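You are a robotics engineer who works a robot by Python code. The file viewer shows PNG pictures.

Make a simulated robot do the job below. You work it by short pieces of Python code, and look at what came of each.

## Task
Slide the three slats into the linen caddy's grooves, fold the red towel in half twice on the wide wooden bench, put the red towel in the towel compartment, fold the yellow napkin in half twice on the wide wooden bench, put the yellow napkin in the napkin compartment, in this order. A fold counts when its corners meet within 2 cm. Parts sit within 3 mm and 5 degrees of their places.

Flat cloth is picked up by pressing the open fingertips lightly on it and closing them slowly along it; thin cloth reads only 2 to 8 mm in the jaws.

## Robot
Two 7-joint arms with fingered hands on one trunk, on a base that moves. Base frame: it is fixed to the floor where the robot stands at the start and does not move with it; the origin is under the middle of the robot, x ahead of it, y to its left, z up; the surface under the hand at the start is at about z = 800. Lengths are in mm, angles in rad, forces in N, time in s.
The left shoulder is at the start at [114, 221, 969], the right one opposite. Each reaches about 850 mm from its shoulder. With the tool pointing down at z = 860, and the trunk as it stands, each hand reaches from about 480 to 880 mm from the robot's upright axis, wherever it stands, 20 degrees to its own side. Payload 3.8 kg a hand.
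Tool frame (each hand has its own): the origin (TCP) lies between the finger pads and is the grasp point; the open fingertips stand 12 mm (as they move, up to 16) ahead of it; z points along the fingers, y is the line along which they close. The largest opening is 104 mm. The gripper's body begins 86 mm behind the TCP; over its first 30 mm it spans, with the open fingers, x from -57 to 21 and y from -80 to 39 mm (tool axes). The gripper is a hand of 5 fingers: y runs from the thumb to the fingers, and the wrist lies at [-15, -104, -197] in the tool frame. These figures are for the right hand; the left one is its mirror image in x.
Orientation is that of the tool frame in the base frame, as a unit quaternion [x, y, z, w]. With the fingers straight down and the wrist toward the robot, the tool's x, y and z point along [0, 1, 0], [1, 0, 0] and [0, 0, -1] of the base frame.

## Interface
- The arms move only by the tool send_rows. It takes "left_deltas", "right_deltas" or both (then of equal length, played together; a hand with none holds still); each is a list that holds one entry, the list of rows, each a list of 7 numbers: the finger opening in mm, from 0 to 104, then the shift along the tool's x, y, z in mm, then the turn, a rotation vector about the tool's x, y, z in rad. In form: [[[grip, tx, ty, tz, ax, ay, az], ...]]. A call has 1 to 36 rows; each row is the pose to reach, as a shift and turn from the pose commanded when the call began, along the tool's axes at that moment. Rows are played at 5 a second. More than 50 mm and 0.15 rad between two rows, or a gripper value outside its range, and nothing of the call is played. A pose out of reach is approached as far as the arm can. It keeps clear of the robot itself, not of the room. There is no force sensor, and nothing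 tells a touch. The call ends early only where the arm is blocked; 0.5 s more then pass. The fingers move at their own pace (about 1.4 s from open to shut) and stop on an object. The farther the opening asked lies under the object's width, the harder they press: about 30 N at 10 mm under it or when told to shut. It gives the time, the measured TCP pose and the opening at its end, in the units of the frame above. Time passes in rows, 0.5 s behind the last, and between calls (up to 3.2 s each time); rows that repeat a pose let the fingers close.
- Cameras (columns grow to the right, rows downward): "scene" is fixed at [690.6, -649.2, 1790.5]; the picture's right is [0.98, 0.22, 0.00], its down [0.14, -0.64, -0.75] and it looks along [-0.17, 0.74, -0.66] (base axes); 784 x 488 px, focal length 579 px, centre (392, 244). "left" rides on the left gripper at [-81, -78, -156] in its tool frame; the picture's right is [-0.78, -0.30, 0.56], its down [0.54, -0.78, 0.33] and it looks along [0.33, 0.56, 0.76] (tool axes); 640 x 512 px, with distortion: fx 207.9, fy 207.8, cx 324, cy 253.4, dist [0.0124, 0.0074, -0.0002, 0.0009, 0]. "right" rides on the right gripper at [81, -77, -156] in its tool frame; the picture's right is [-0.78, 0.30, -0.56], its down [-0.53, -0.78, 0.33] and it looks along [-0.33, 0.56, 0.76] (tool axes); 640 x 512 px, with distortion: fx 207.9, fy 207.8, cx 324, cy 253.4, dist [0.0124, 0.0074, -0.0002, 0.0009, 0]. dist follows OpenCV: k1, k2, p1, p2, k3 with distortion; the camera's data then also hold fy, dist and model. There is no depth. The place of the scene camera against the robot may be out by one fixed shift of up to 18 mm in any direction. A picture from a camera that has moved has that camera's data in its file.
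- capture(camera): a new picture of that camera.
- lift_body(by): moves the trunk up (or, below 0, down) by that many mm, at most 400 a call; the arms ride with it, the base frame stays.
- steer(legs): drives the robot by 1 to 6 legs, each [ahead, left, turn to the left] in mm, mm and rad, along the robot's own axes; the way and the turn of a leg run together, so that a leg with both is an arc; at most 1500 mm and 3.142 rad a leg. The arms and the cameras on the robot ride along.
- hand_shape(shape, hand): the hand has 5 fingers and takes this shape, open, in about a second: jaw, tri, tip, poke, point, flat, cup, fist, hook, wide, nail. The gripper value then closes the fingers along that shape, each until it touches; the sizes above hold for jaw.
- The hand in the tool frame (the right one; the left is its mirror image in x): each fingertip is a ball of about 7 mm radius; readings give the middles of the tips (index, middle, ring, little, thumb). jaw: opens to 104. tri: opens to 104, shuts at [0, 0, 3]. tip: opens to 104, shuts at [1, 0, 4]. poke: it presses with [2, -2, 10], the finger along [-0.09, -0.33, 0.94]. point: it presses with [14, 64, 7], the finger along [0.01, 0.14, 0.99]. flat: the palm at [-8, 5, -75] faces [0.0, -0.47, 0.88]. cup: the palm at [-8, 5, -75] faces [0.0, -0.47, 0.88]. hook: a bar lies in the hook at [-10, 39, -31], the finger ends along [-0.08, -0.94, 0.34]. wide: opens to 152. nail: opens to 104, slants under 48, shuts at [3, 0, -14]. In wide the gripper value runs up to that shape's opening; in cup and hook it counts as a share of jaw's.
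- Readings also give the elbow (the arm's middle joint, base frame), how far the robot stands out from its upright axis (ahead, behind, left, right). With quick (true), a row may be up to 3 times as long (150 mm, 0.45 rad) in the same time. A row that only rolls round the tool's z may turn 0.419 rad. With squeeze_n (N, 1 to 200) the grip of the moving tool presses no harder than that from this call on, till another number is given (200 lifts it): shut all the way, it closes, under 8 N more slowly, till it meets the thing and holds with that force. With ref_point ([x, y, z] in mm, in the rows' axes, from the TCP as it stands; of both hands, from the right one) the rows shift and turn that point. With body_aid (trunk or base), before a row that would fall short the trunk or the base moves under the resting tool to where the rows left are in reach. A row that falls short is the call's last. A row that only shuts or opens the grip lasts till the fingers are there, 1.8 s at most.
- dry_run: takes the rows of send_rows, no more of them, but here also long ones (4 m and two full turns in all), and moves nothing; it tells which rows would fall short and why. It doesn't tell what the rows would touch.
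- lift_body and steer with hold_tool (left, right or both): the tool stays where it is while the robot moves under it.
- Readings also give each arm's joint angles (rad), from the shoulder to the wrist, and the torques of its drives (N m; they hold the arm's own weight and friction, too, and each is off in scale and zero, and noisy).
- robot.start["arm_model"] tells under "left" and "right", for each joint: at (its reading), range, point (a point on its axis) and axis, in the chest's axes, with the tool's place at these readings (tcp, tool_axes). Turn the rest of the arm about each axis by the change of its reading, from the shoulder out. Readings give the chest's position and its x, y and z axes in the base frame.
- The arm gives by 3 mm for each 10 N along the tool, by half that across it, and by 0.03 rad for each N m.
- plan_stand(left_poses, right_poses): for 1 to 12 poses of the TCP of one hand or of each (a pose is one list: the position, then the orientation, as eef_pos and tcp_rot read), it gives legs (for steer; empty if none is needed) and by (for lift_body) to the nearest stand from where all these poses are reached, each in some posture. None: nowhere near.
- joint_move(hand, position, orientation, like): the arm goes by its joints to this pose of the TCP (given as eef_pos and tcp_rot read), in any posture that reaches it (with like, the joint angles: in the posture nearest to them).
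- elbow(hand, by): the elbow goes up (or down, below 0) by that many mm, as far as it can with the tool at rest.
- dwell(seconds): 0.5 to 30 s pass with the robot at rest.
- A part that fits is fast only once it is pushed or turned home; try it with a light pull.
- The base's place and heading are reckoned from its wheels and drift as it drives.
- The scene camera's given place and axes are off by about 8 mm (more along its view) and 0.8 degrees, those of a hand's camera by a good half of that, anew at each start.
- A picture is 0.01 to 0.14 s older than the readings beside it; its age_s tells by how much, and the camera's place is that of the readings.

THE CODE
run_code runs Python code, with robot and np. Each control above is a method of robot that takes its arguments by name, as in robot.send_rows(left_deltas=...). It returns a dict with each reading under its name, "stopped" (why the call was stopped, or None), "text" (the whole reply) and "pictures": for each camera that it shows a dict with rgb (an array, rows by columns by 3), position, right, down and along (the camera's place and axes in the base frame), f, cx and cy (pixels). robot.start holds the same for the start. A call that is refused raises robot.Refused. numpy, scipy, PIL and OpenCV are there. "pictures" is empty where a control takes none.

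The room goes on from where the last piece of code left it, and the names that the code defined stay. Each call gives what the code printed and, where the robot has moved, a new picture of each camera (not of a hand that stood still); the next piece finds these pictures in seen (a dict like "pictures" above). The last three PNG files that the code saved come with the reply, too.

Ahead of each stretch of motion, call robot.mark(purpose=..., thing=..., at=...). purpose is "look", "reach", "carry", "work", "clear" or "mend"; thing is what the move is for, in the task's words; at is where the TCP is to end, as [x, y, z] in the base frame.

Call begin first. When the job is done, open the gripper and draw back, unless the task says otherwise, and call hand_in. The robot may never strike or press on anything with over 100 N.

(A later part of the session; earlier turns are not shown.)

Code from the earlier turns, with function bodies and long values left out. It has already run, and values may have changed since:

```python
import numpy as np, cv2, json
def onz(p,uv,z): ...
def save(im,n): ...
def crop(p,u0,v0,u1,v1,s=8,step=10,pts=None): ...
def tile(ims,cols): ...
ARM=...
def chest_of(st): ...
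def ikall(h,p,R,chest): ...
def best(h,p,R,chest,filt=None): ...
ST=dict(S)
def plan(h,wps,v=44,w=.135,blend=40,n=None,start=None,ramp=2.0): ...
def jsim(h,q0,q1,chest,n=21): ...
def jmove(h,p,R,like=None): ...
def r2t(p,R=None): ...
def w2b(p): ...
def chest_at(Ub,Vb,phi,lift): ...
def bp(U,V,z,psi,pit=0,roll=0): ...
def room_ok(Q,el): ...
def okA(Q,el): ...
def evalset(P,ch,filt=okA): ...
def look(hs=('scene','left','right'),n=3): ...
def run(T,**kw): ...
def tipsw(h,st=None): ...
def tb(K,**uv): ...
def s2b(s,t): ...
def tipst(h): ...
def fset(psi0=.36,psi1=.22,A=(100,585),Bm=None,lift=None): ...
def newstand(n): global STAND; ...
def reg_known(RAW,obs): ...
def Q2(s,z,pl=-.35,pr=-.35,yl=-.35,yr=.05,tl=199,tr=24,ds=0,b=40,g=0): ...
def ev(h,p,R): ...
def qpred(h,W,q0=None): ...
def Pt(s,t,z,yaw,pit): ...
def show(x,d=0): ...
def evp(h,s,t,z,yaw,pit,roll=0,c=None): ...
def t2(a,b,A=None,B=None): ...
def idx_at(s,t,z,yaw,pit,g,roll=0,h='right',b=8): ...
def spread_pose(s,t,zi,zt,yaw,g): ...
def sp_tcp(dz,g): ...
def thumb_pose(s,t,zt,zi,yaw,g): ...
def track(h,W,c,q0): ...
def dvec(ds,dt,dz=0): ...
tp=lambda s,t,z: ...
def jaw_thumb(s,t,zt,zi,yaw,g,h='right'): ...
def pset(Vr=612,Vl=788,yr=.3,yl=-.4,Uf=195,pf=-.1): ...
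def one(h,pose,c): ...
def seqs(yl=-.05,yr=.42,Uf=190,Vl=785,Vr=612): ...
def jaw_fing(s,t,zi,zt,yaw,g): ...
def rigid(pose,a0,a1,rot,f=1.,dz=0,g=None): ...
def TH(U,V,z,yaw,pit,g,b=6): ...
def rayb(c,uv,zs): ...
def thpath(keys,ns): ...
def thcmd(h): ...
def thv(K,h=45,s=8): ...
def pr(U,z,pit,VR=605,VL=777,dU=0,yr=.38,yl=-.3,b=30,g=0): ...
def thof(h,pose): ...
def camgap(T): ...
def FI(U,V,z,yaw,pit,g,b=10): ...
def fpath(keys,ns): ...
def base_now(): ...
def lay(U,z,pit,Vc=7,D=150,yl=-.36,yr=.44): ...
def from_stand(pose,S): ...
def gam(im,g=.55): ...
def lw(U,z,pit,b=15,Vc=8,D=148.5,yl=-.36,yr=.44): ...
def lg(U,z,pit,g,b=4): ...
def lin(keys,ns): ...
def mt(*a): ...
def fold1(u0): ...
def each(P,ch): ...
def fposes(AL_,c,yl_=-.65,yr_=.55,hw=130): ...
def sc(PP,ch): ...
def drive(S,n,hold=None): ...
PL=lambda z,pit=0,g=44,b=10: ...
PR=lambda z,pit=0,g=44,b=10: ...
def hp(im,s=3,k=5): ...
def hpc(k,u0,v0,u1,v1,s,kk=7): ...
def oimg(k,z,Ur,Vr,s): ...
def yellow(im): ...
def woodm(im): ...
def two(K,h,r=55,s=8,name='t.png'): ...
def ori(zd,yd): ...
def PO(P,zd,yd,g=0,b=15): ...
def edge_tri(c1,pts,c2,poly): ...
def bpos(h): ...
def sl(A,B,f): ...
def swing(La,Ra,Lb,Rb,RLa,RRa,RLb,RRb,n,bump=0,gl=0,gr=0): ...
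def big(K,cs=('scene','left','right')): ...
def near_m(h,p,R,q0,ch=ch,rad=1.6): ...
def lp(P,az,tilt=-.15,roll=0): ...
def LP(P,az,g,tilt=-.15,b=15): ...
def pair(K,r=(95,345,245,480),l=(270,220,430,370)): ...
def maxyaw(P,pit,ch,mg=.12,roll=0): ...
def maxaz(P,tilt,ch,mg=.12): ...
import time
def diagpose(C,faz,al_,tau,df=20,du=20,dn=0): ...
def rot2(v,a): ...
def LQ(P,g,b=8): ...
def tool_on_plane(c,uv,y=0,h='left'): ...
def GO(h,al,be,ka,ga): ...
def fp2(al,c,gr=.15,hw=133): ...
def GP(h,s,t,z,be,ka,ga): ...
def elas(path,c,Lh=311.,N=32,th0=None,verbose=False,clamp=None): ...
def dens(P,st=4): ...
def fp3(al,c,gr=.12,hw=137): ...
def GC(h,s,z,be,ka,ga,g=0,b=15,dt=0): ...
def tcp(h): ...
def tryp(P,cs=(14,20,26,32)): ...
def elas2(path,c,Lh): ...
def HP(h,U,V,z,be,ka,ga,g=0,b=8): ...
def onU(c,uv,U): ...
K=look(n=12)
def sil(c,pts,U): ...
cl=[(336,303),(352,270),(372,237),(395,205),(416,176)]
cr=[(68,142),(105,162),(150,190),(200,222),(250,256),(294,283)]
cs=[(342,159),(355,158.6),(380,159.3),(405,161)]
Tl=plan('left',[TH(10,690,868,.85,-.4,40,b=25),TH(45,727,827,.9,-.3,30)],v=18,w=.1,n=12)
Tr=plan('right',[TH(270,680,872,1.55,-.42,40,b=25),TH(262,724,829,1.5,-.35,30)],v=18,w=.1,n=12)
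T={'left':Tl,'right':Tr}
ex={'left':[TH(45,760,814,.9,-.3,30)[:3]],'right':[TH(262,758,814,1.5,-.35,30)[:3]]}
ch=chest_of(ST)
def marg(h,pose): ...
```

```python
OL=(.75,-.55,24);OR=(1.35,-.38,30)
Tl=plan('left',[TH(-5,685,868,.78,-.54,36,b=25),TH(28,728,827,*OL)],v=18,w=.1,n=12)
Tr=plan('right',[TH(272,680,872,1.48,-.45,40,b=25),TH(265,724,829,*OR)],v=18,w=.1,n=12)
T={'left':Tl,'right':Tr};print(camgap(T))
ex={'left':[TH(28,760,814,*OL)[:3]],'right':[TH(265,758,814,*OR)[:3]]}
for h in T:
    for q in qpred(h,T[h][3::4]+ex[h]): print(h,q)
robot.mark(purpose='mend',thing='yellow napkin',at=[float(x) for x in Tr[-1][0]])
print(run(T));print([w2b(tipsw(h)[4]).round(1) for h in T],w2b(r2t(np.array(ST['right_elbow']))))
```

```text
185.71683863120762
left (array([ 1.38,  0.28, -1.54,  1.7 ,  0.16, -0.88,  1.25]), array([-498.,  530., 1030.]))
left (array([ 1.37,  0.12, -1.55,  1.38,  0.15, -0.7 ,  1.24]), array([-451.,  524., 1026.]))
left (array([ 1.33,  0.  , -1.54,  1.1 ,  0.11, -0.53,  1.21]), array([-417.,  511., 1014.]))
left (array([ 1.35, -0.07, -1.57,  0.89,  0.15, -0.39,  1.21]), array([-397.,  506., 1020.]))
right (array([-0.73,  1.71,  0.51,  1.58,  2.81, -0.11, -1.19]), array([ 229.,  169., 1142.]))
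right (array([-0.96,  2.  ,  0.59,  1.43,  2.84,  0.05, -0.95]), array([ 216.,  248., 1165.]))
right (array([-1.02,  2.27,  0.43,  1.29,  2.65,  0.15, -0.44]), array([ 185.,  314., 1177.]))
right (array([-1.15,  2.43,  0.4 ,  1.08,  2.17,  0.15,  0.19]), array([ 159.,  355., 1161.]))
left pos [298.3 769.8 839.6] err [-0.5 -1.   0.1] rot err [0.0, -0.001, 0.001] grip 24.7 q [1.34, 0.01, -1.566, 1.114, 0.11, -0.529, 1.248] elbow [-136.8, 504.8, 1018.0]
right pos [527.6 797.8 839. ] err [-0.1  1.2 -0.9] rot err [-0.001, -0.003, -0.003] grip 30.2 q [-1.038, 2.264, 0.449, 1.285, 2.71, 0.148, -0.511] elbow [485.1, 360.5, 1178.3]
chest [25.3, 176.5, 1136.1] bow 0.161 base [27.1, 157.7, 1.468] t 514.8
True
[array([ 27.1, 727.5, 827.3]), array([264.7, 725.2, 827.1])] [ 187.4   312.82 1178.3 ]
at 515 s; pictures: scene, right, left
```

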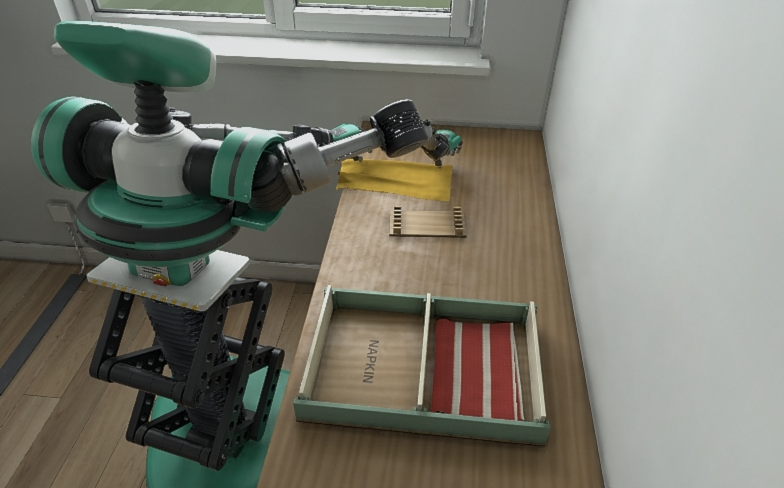

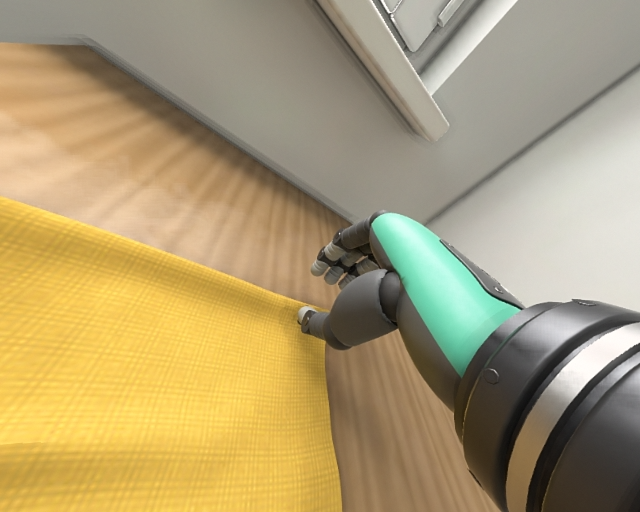

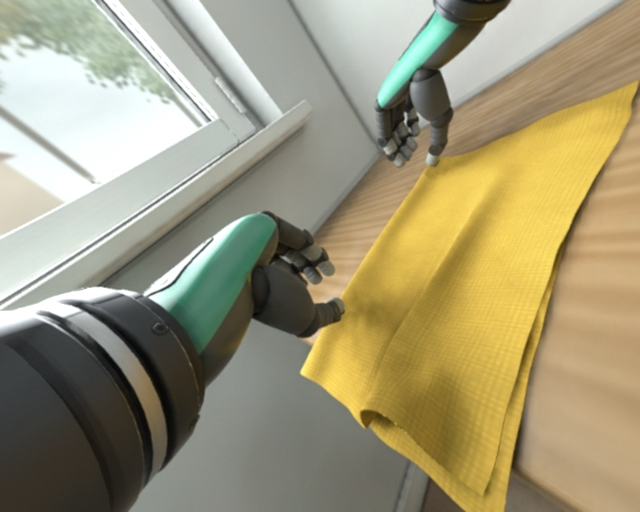

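```python
K0=look(n=6)
TL=thpath([(28,728,827,*OL),(28,731,819,*OL),(28,737,814,*OL),(28,760,813.7,*OL)],[1,2,5])
TR=thpath([(265,724,829,*OR),(265,727,821,*OR),(265,733,816,*OR),(265,756,815.7,*OR)],[1,2,5])
T={'left':TL,'right':TR}
robot.mark(purpose='mend',thing='yellow napkin',at=[float(x) for x in TR[-1][0]])
print(run(T));print([w2b(tipsw(h)[4]).round(1) for h in T],w2b(r2t(np.array(ST['right_elbow']))))
```

```text
left pos [295.8 801.6 828.1] err [-0.2 -1.1  1.9] rot err [-0.002, -0.001, -0.001] grip 24.3 q [1.344, -0.063, -1.576, 0.901, 0.14, -0.391, 1.225] elbow [-114.3, 499.9, 1021.9]
right pos [524.2 830.5 827.5] err [-0.7  2.   0.9] rot err [-0.001, -0.003, -0.003] grip 30.2 q [-1.18, 2.389, 0.489, 1.082, 2.33, 0.117, -0.042] elbow [461.6, 393.1, 1157.0]
chest [26.3, 176.3, 1138.0] bow 0.159 base [27.1, 157.6, 1.468] t 517.0
True
[array([ 27.5, 758.4, 815.5]), array([264.3, 758.1, 815.6])] [ 166.95  347.41 1157.  ]
at 517 s; pictures: scene, right, left
```

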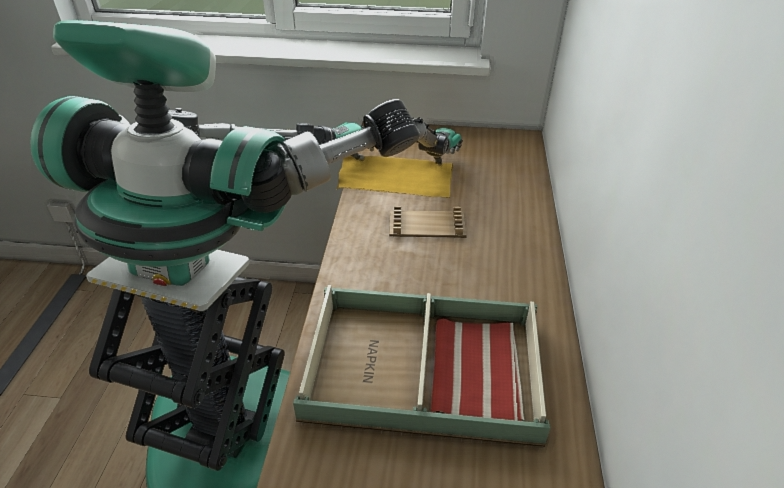

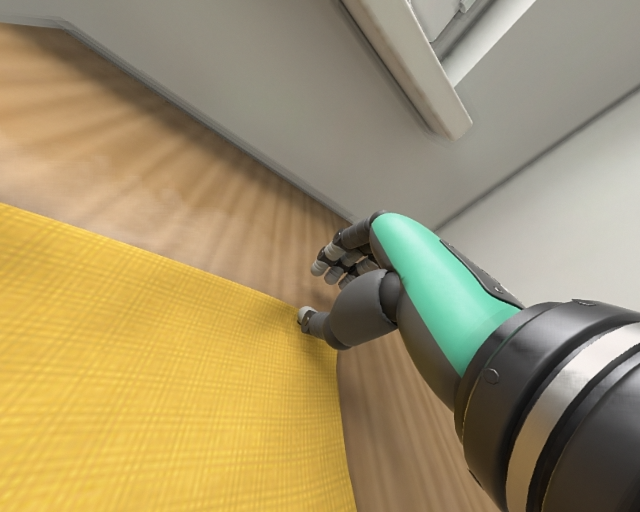

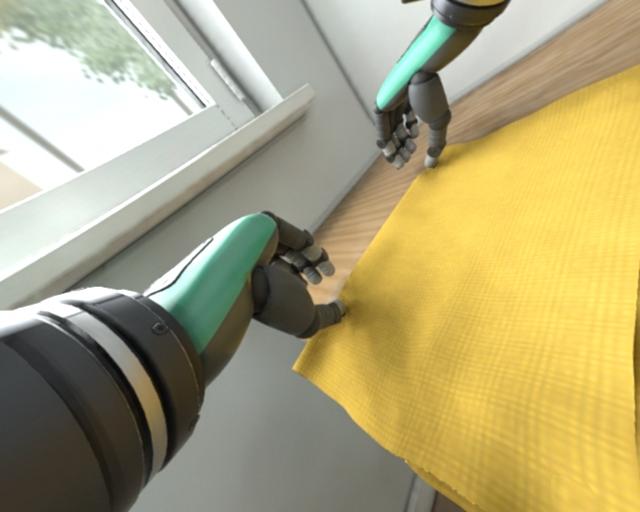

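```python
K=look(n=8)
save(tile([gam(crop(k['scene'],330,145,470,210,s=10,step=10),.7) for k in (K0,K)],1),'u.png')
save(gam(crop(K['left'],280,40,640,512,s=2,step=20),.9),'t.png')
save(gam(crop(K['right'],0,150,400,512,s=2,step=20),.9),'v.png')
```

```text
at 517 s; pictures: u.png, t.png, v.png
```

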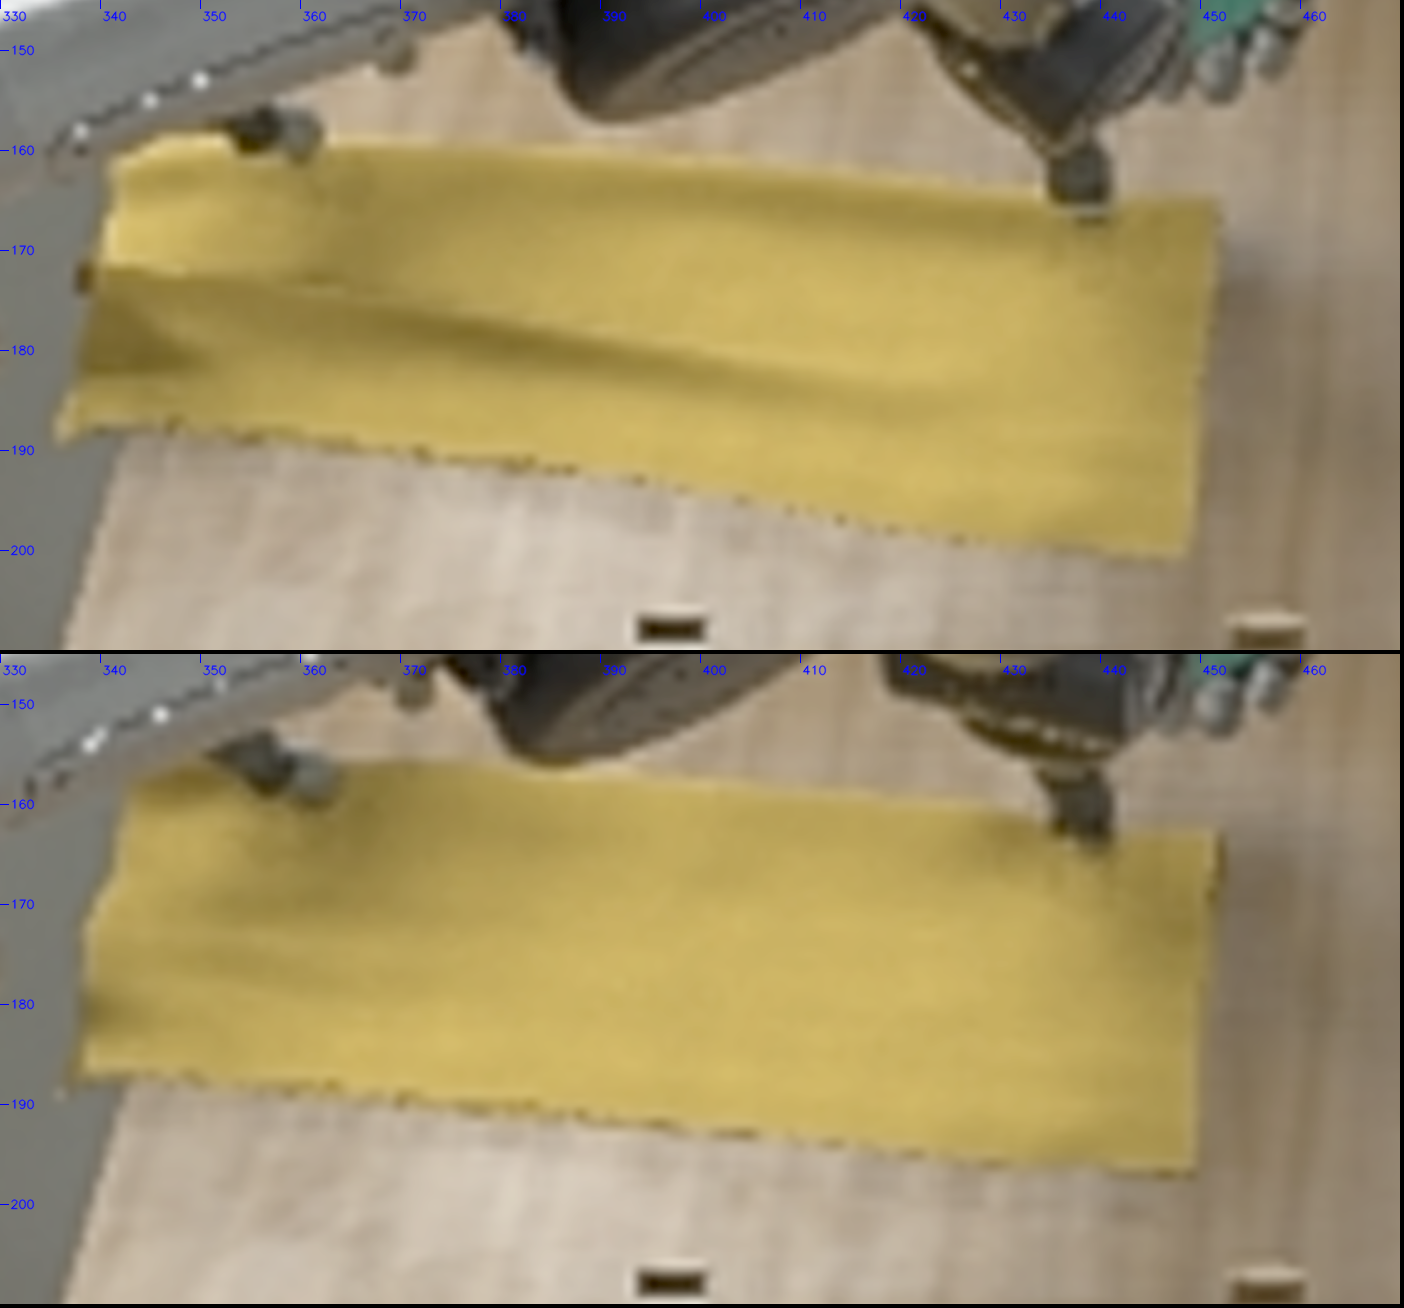

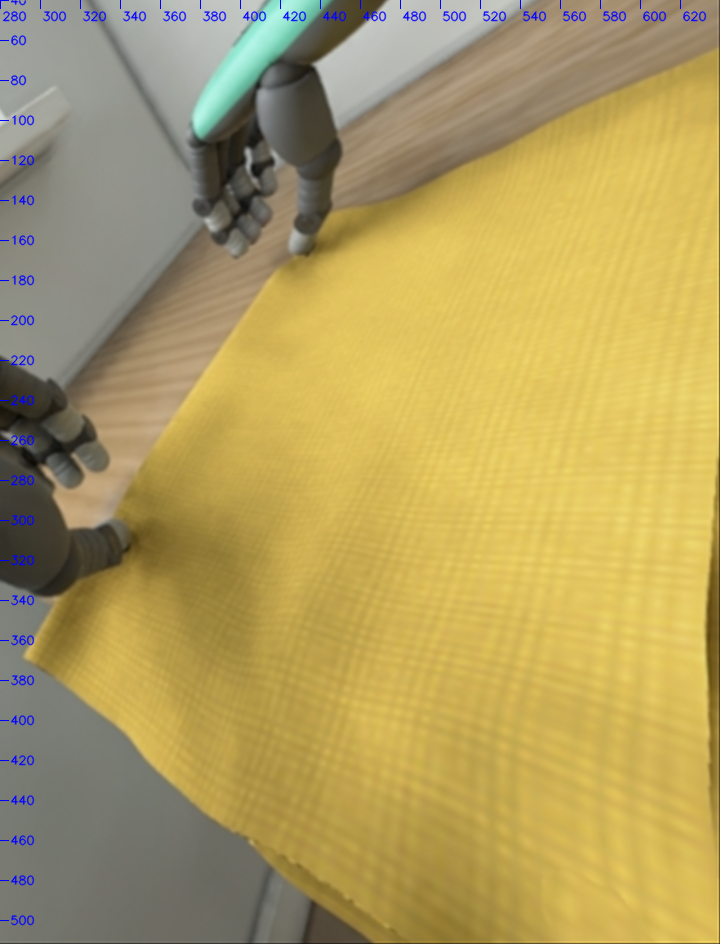

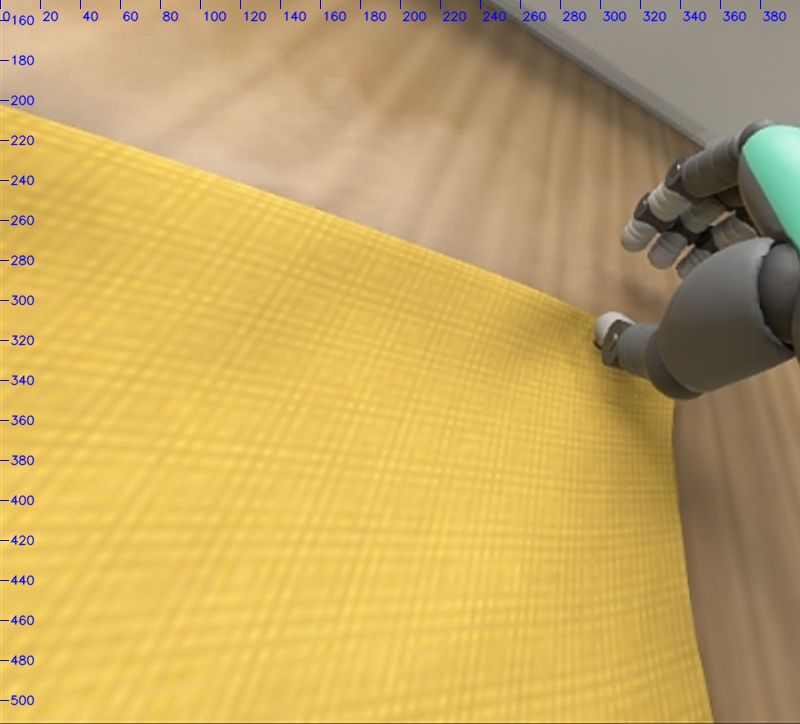

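```python
def pp(yl_,yr_,VL=745,VR=632):
    o=[]
    for h,V,y in (('left',VL,yl_),('right',VR,yr_)):
        o.append([(h,r2t(*TH(-26,V,771,y,-.62,86)[:2]))]);o.append([(h,bp(-3,V,818,y,-.55))]);o.append([(h,bp(40,V,1000,y,-.45))]);o.append([(h,bp(80,V-40,1170,y,-.35))])
    return o
t0=time.time();res=[]
for yl_,yr_ in ((-.45,.45),(-.3,.6),(-.15,.75)):
    PP=pp(yl_,yr_);bst=[]
    for Ub in (-400,-460,-520):
      for Vb in (330,390,450,510):
        for ph in (0,.2,.4,.6):
          for lift in (50,130):
            m=sc(PP,chest_at(Ub,Vb,ph,lift));bst.append((round(float(m),2),Ub,Vb,ph,lift))
    bst.sort(reverse=True);print(yl_,yr_,bst[:7],[b for b in bst if b[4]==130][:4],round(time.time()-t0))
```

```text
-0.45 0.45 [(0.69, -520, 390, 0.4, 130), (0.59, -460, 330, 0.6, 130), (0.56, -460, 390, 0.4, 130), (0.54, -460, 330, 0.4, 130), (0.53, -520, 390, 0.2, 50), (0.52, -520, 450, 0.4, 130), (0.52, -520, 390, 0.2, 130)] [(0.69, -520, 390, 0.4, 130), (0.59, -460, 330, 0.6, 130), (0.56, -460, 390, 0.4, 130), (0.54, -460, 330, 0.4, 130)] 3
-0.3 0.6 [(0.68, -520, 390, 0.4, 130), (0.63, -520, 330, 0.4, 130), (0.61, -460, 330, 0.4, 130), (0.61, -520, 330, 0.4, 50), (0.58, -520, 390, 0.2, 130), (0.56, -400, 330, 0.4, 130), (0.54, -460, 330, 0.6, 130)] [(0.68, -520, 390, 0.4, 130), (0.63, -520, 330, 0.4, 130), (0.61, -460, 330, 0.4, 130), (0.58, -520, 390, 0.2, 130)] 6
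-0.15 0.75 [(0.69, -520, 330, 0.4, 130), (0.68, -460, 330, 0.4, 130), (0.67, -520, 390, 0.4, 130), (0.64, -520, 390, 0.2, 130), (0.61, -520, 330, 0.4, 50), (0.51, -460, 330, 0.6, 130), (0.51, -520, 450, 0.4, 130)] [(0.69, -520, 330, 0.4, 130), (0.68, -460, 330, 0.4, 130), (0.67, -520, 390, 0.4, 130), (0.64, -520, 390, 0.2, 130)] 8
at 517 s; pictures: none, as the robot has not moved
```

```python
import inspect
names=['plan','pairpath','swing','run','go','closing','camgap','bp','bq','TH','thpath','FI','fpath','thcmd','PO','ori','GO','HP','lw','lin','lg','rigid','from_stand','drive','preview','leg_to','base_now','reg_known','qpred','chest_at','chest_of','sc','best','near_m','marg','pp','look','big','proj','onz','onU','rayb','tb','edge_tri','crop','gam','hpc','tile','save','tipsw','tcp','bpos','meas','sync','upd','report','elas','dens','cap']
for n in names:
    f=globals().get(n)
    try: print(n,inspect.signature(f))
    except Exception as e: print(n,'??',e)
print(base_now(), tcp('left'), tcp('right'))
```

```text
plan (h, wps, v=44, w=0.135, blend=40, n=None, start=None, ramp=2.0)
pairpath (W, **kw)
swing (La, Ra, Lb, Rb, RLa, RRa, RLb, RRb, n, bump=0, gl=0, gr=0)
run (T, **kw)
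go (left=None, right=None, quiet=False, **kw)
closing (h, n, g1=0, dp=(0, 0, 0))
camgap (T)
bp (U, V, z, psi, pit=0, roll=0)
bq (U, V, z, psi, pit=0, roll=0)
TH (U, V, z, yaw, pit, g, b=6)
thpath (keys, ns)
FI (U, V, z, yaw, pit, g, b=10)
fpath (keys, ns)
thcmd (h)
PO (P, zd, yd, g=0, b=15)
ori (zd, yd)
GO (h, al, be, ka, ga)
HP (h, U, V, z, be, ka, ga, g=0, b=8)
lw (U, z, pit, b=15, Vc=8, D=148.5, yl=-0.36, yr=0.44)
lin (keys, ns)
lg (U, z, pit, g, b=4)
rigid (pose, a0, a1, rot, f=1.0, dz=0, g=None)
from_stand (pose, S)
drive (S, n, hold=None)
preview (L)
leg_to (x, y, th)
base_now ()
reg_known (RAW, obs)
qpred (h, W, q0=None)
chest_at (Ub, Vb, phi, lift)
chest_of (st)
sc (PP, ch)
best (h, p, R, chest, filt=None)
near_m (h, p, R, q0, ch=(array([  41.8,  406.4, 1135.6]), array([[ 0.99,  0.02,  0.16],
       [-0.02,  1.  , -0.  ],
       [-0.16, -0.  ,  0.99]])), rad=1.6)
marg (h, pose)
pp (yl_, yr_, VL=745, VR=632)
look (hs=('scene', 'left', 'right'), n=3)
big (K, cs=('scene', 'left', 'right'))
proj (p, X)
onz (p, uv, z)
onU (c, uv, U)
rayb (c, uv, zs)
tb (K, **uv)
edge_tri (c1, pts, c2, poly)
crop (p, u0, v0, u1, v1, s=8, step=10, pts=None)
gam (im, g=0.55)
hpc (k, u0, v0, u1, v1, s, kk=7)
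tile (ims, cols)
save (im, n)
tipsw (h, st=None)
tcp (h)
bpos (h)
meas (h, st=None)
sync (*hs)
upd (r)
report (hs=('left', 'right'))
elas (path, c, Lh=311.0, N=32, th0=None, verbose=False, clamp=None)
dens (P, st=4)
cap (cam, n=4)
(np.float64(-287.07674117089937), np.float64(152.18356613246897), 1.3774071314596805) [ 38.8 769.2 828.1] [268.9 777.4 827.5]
at 517 s; pictures: none, as the robot has not moved
```

```python
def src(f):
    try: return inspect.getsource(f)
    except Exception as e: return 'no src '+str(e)
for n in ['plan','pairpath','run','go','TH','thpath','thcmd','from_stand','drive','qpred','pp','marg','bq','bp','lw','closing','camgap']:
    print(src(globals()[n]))
K=look(n=3); big(K)
```

```text
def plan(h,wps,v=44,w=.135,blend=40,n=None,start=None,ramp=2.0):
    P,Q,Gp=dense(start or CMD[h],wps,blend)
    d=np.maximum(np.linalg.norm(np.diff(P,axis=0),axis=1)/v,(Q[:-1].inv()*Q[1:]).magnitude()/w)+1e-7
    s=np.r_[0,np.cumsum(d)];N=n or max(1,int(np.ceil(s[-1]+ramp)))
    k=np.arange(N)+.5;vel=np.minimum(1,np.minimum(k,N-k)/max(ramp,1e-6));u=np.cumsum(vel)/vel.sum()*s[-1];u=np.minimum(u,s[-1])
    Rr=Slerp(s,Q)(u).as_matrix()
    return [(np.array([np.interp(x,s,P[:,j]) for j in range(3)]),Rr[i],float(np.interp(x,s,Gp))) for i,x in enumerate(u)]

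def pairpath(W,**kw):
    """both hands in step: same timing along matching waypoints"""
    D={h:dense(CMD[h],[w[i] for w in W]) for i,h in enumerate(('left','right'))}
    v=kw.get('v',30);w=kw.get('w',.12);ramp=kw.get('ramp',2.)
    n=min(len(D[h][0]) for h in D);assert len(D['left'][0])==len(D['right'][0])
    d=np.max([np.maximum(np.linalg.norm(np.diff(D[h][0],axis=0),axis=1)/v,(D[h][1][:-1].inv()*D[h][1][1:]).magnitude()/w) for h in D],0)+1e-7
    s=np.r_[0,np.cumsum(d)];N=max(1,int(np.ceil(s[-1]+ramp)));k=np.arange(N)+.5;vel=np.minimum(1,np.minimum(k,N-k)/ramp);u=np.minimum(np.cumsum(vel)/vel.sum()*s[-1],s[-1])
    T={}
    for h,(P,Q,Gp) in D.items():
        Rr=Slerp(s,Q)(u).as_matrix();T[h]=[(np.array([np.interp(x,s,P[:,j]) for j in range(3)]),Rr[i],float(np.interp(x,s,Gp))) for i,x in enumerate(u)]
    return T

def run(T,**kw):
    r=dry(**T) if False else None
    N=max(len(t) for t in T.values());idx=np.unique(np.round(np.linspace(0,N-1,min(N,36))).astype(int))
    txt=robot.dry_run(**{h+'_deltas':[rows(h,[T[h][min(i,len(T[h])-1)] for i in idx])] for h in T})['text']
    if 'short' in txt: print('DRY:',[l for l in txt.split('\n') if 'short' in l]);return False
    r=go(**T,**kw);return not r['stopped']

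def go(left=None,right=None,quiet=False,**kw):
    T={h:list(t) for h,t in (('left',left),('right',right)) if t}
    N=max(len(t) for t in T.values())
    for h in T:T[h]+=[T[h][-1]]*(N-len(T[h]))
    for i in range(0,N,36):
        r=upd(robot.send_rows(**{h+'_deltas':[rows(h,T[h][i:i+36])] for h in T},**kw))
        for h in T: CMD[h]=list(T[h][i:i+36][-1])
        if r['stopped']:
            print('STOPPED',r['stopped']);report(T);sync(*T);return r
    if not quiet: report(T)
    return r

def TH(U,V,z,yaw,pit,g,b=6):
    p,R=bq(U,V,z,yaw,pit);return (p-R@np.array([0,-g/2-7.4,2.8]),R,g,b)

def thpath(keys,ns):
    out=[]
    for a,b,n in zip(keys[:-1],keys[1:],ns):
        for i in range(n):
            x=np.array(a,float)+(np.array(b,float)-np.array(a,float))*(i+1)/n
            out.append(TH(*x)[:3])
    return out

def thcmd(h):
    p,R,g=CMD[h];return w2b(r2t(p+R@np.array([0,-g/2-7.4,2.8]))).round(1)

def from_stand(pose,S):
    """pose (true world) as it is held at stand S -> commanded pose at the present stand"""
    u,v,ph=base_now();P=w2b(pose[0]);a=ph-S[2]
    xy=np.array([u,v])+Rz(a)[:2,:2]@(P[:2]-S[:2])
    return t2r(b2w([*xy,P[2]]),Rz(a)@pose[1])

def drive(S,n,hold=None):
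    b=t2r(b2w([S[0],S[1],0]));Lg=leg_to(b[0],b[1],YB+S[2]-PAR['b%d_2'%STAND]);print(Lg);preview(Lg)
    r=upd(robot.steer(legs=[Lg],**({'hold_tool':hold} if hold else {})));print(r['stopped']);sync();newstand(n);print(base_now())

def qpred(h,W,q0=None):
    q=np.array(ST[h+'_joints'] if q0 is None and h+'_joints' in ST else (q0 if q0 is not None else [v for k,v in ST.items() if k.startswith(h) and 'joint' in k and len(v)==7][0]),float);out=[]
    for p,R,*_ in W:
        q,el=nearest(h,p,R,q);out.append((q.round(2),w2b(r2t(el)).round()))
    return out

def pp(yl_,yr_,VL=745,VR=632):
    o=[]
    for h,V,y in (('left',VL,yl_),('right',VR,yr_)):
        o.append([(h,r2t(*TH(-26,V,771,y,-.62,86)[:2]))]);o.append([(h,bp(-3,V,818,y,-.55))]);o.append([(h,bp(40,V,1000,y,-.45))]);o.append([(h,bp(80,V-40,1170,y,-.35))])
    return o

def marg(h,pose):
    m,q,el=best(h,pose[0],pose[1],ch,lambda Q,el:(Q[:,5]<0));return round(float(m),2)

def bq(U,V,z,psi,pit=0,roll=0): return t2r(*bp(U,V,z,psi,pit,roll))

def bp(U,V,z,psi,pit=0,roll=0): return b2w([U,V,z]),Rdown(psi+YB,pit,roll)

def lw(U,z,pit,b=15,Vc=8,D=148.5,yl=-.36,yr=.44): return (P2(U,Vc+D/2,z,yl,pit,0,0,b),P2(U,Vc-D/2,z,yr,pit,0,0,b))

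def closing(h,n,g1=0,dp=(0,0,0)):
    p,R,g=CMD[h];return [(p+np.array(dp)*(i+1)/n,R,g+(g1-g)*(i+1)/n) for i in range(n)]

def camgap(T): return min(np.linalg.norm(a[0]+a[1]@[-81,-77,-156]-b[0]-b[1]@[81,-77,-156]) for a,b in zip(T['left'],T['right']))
at 517 s; pictures: s.png, l.png, r.png
```

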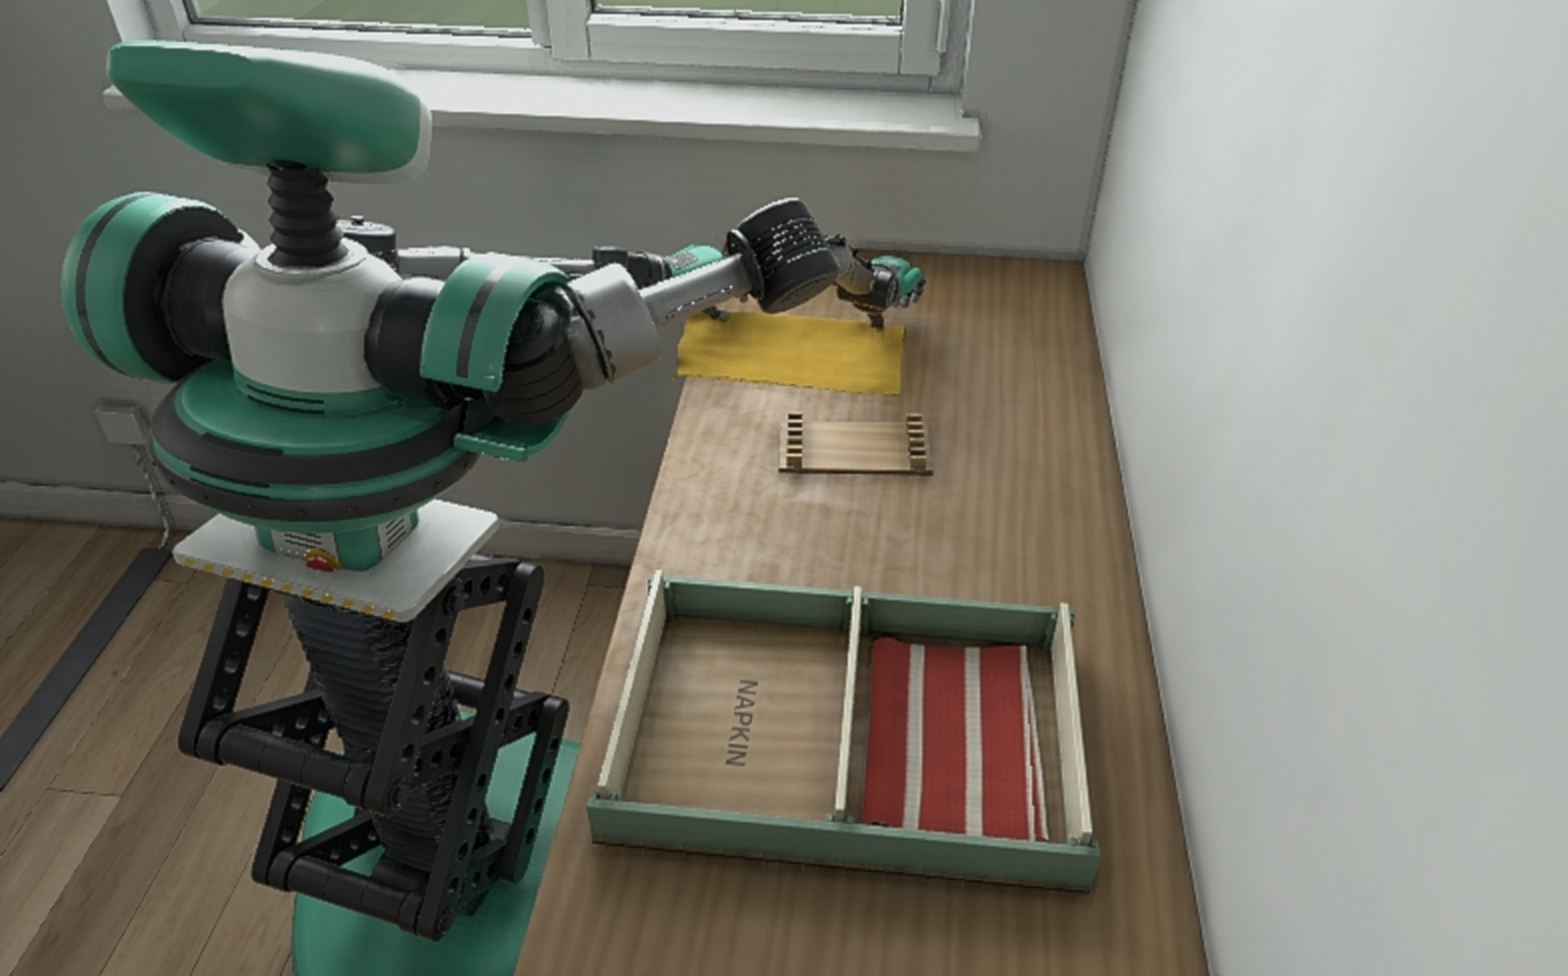

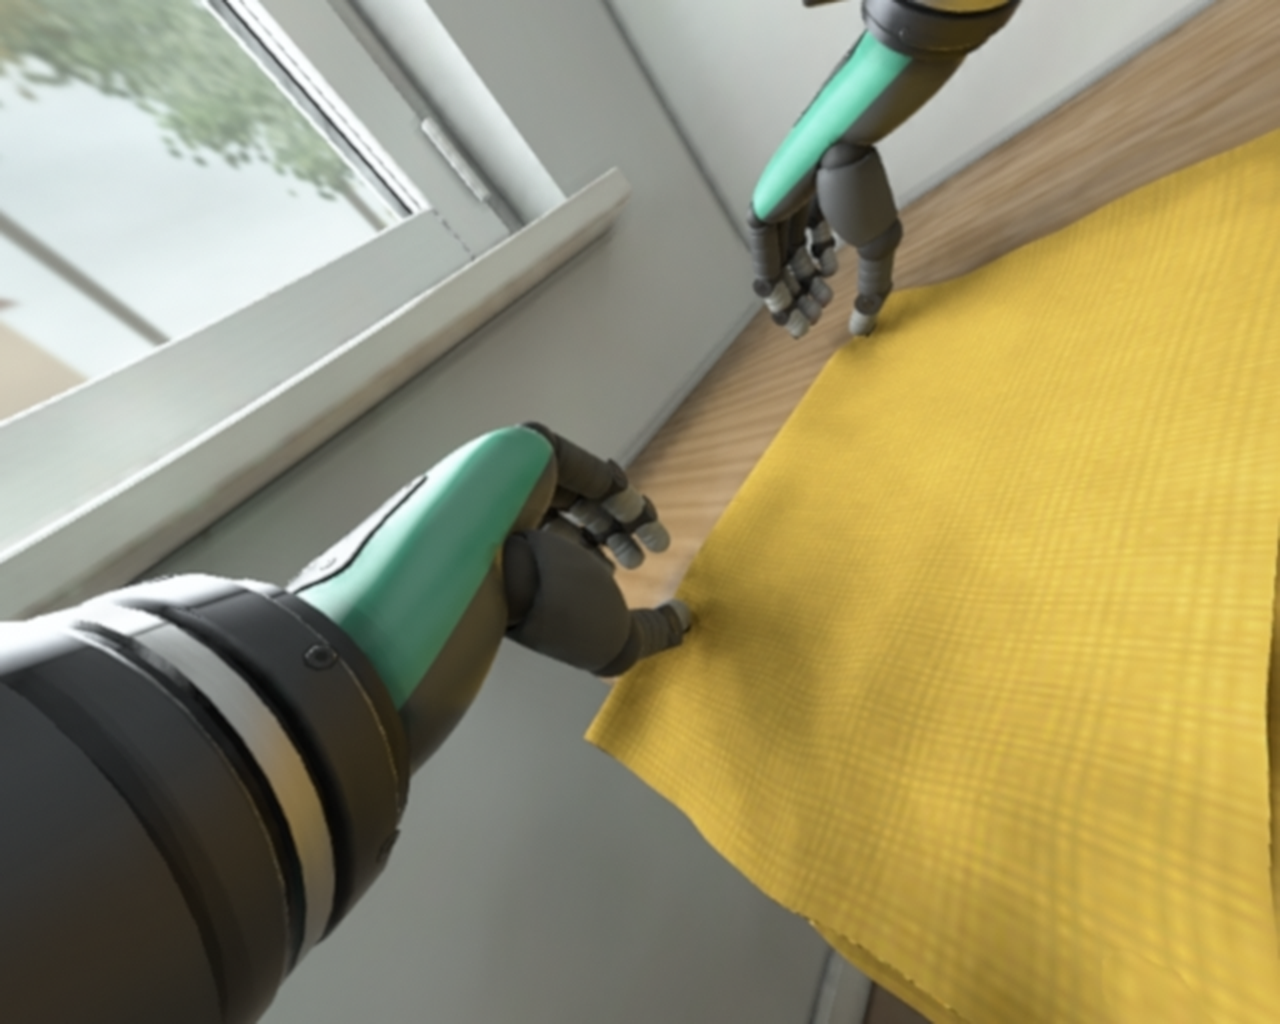

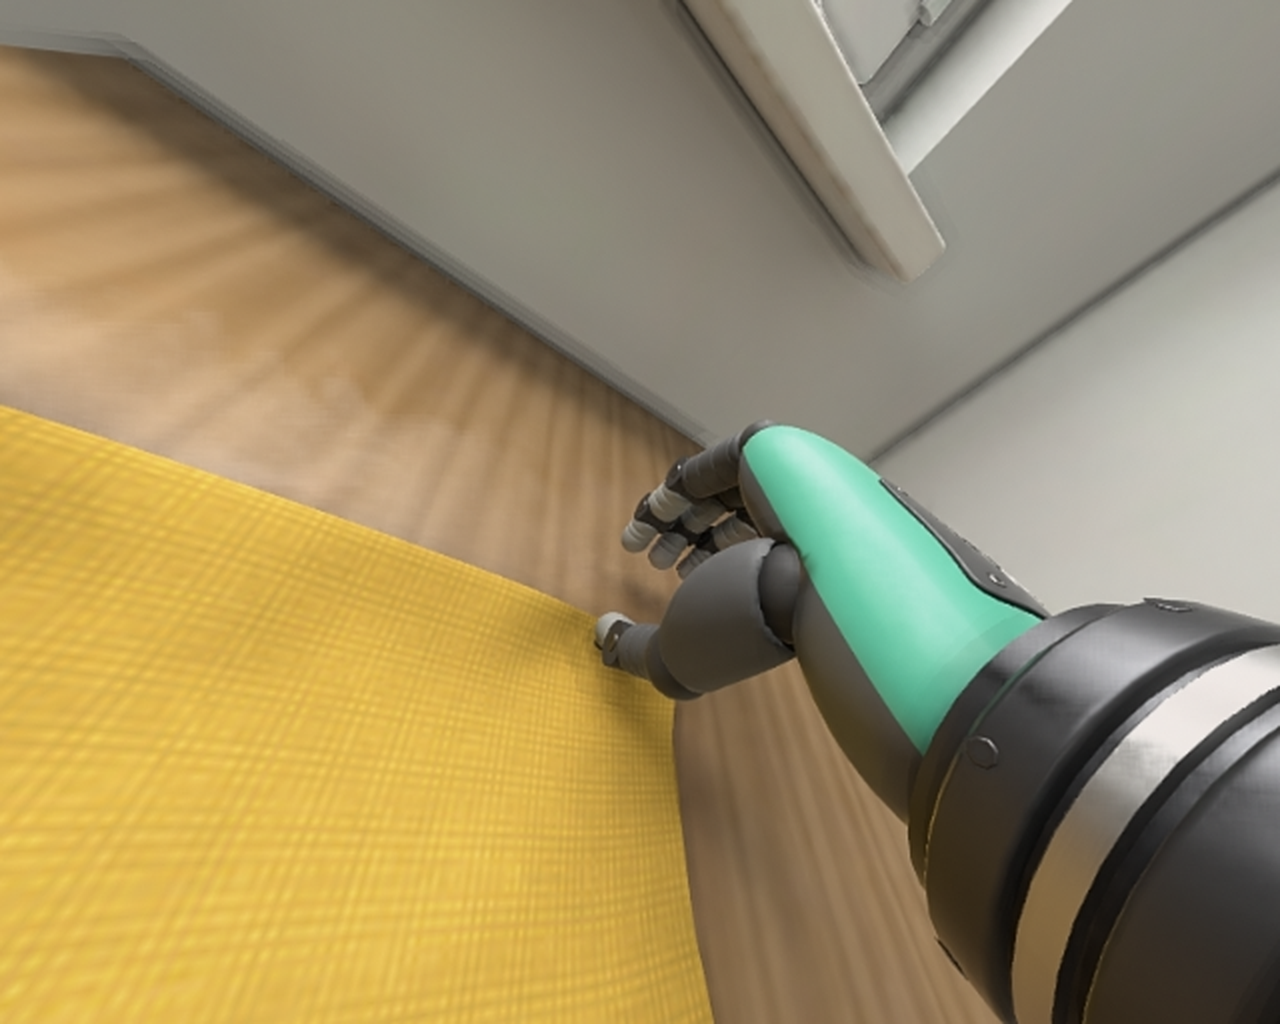

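```python
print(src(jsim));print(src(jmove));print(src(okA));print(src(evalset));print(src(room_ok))
print([w2b(onz(K['scene'],uv,0)).round() for uv in [(82,275),(70,275),(0,390),(0,360)]])
S8=np.array([-520,390,.4])
PLp=TH(-75,745,850,-.45,-.62,86);PRp=TH(-75,632,850,.45,-.62,86)
A={h:from_stand(r2t(*P[:2]),S8) for h,P in (('left',PLp),('right',PRp))}
ch7=chest_of(ST)
for h in A:
    print(h,w2b(r2t(A[h][0])).round())
    Q,el=ikall(h,*A[h],ch7)
    lo,hi=ARM[h]['rng'].T;m=np.minimum(Q-lo,hi-Q).min(1)
    for i in range(0,len(Q),max(1,len(Q)//22)): print(Q[i].round(2),w2b(r2t(el[i])).round(),round(m[i],2))
```

```text
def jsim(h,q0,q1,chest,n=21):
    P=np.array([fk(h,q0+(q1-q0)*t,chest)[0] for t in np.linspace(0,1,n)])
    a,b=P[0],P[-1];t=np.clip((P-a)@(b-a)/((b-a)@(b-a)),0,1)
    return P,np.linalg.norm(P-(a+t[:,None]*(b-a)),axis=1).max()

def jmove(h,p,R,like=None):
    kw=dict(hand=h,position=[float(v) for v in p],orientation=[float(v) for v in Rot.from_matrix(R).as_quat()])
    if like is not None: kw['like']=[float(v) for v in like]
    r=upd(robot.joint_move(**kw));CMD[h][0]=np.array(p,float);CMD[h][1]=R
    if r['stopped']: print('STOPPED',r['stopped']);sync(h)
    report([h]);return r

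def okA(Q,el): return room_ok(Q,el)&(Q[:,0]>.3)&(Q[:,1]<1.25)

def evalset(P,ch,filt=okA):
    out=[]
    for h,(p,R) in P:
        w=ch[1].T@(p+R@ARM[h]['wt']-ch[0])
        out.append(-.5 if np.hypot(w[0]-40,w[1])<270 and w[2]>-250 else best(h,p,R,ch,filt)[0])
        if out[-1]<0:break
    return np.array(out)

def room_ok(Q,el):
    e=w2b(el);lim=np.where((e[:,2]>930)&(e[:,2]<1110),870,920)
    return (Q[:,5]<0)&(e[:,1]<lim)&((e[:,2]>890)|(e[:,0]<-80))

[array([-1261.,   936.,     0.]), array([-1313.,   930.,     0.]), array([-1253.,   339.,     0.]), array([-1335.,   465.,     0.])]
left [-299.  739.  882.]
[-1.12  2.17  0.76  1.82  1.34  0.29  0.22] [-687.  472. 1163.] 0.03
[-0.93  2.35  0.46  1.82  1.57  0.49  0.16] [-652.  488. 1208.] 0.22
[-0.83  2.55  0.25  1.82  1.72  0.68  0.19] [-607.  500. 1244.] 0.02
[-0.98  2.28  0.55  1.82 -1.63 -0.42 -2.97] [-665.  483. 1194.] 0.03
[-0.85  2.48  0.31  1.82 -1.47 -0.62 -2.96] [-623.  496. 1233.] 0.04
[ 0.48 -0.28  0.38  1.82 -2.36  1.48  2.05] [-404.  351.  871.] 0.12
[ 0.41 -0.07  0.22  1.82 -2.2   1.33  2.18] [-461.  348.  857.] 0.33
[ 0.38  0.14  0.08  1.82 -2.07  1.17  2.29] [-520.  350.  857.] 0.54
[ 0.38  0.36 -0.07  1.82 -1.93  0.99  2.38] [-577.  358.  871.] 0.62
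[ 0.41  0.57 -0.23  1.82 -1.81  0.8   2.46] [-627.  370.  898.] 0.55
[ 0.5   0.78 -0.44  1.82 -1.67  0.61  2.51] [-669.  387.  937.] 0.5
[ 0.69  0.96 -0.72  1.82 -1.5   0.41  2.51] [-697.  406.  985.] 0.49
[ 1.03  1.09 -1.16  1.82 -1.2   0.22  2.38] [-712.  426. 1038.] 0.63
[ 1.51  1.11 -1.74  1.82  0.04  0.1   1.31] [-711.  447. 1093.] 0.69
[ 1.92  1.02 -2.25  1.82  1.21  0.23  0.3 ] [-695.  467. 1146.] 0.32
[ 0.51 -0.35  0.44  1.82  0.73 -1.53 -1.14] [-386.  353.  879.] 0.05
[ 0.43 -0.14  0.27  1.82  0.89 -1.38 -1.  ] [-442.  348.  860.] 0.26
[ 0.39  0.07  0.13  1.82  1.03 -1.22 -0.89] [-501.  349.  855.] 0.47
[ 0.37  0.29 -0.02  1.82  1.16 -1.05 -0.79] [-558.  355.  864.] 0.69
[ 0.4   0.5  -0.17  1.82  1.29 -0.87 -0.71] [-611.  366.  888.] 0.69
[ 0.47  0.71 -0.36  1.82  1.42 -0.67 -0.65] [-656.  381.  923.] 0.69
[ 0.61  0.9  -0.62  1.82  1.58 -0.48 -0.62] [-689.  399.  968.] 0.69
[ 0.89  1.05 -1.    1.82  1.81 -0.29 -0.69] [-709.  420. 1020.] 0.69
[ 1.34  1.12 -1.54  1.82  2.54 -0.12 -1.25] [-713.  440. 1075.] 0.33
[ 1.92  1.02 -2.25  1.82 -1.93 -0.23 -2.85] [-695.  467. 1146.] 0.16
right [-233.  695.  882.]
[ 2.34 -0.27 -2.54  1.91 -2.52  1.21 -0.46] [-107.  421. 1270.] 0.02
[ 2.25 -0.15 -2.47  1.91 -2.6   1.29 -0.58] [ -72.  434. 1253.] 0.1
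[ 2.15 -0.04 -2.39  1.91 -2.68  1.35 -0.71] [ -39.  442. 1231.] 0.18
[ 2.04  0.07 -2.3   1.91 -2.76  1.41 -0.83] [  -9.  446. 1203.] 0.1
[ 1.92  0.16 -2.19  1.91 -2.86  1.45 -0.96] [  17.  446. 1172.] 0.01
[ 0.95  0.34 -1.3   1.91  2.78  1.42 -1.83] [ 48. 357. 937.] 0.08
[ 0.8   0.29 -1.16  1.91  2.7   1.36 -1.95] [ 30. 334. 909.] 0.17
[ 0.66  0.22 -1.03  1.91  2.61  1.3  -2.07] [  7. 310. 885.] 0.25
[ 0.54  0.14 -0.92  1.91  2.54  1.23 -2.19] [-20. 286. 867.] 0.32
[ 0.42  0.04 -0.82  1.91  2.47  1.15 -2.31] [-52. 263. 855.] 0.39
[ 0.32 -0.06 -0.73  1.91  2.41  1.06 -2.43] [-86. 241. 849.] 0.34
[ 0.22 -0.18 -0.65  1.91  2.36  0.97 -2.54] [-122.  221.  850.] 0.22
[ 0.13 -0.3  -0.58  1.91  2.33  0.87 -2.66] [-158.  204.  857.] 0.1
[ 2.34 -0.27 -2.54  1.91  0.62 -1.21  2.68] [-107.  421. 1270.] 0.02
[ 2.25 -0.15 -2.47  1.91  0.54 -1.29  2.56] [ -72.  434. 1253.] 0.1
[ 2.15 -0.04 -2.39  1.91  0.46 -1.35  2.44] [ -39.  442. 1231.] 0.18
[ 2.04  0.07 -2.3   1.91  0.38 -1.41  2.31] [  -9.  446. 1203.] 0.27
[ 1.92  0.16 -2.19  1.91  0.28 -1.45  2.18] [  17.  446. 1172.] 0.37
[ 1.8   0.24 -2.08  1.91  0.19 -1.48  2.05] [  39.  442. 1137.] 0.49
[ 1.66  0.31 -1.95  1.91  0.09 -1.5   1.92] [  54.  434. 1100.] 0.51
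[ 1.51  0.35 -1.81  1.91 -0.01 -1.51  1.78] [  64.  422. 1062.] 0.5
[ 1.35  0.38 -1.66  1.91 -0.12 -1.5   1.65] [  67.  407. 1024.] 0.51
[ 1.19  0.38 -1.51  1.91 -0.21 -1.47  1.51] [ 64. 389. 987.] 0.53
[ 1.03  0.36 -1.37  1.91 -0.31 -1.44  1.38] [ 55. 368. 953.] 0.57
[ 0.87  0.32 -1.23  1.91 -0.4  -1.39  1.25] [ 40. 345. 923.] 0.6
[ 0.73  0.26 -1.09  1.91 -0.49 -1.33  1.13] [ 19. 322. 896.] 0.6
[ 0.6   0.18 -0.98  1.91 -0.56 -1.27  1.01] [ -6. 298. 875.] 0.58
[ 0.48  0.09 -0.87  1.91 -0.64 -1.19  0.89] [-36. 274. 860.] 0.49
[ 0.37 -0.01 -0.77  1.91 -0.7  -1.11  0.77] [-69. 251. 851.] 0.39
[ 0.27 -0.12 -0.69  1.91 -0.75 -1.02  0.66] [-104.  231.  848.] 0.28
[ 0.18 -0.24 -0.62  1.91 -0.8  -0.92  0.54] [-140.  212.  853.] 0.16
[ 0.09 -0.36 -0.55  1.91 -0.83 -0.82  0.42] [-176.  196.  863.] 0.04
at 517 s; pictures: none, as the robot has not moved
```

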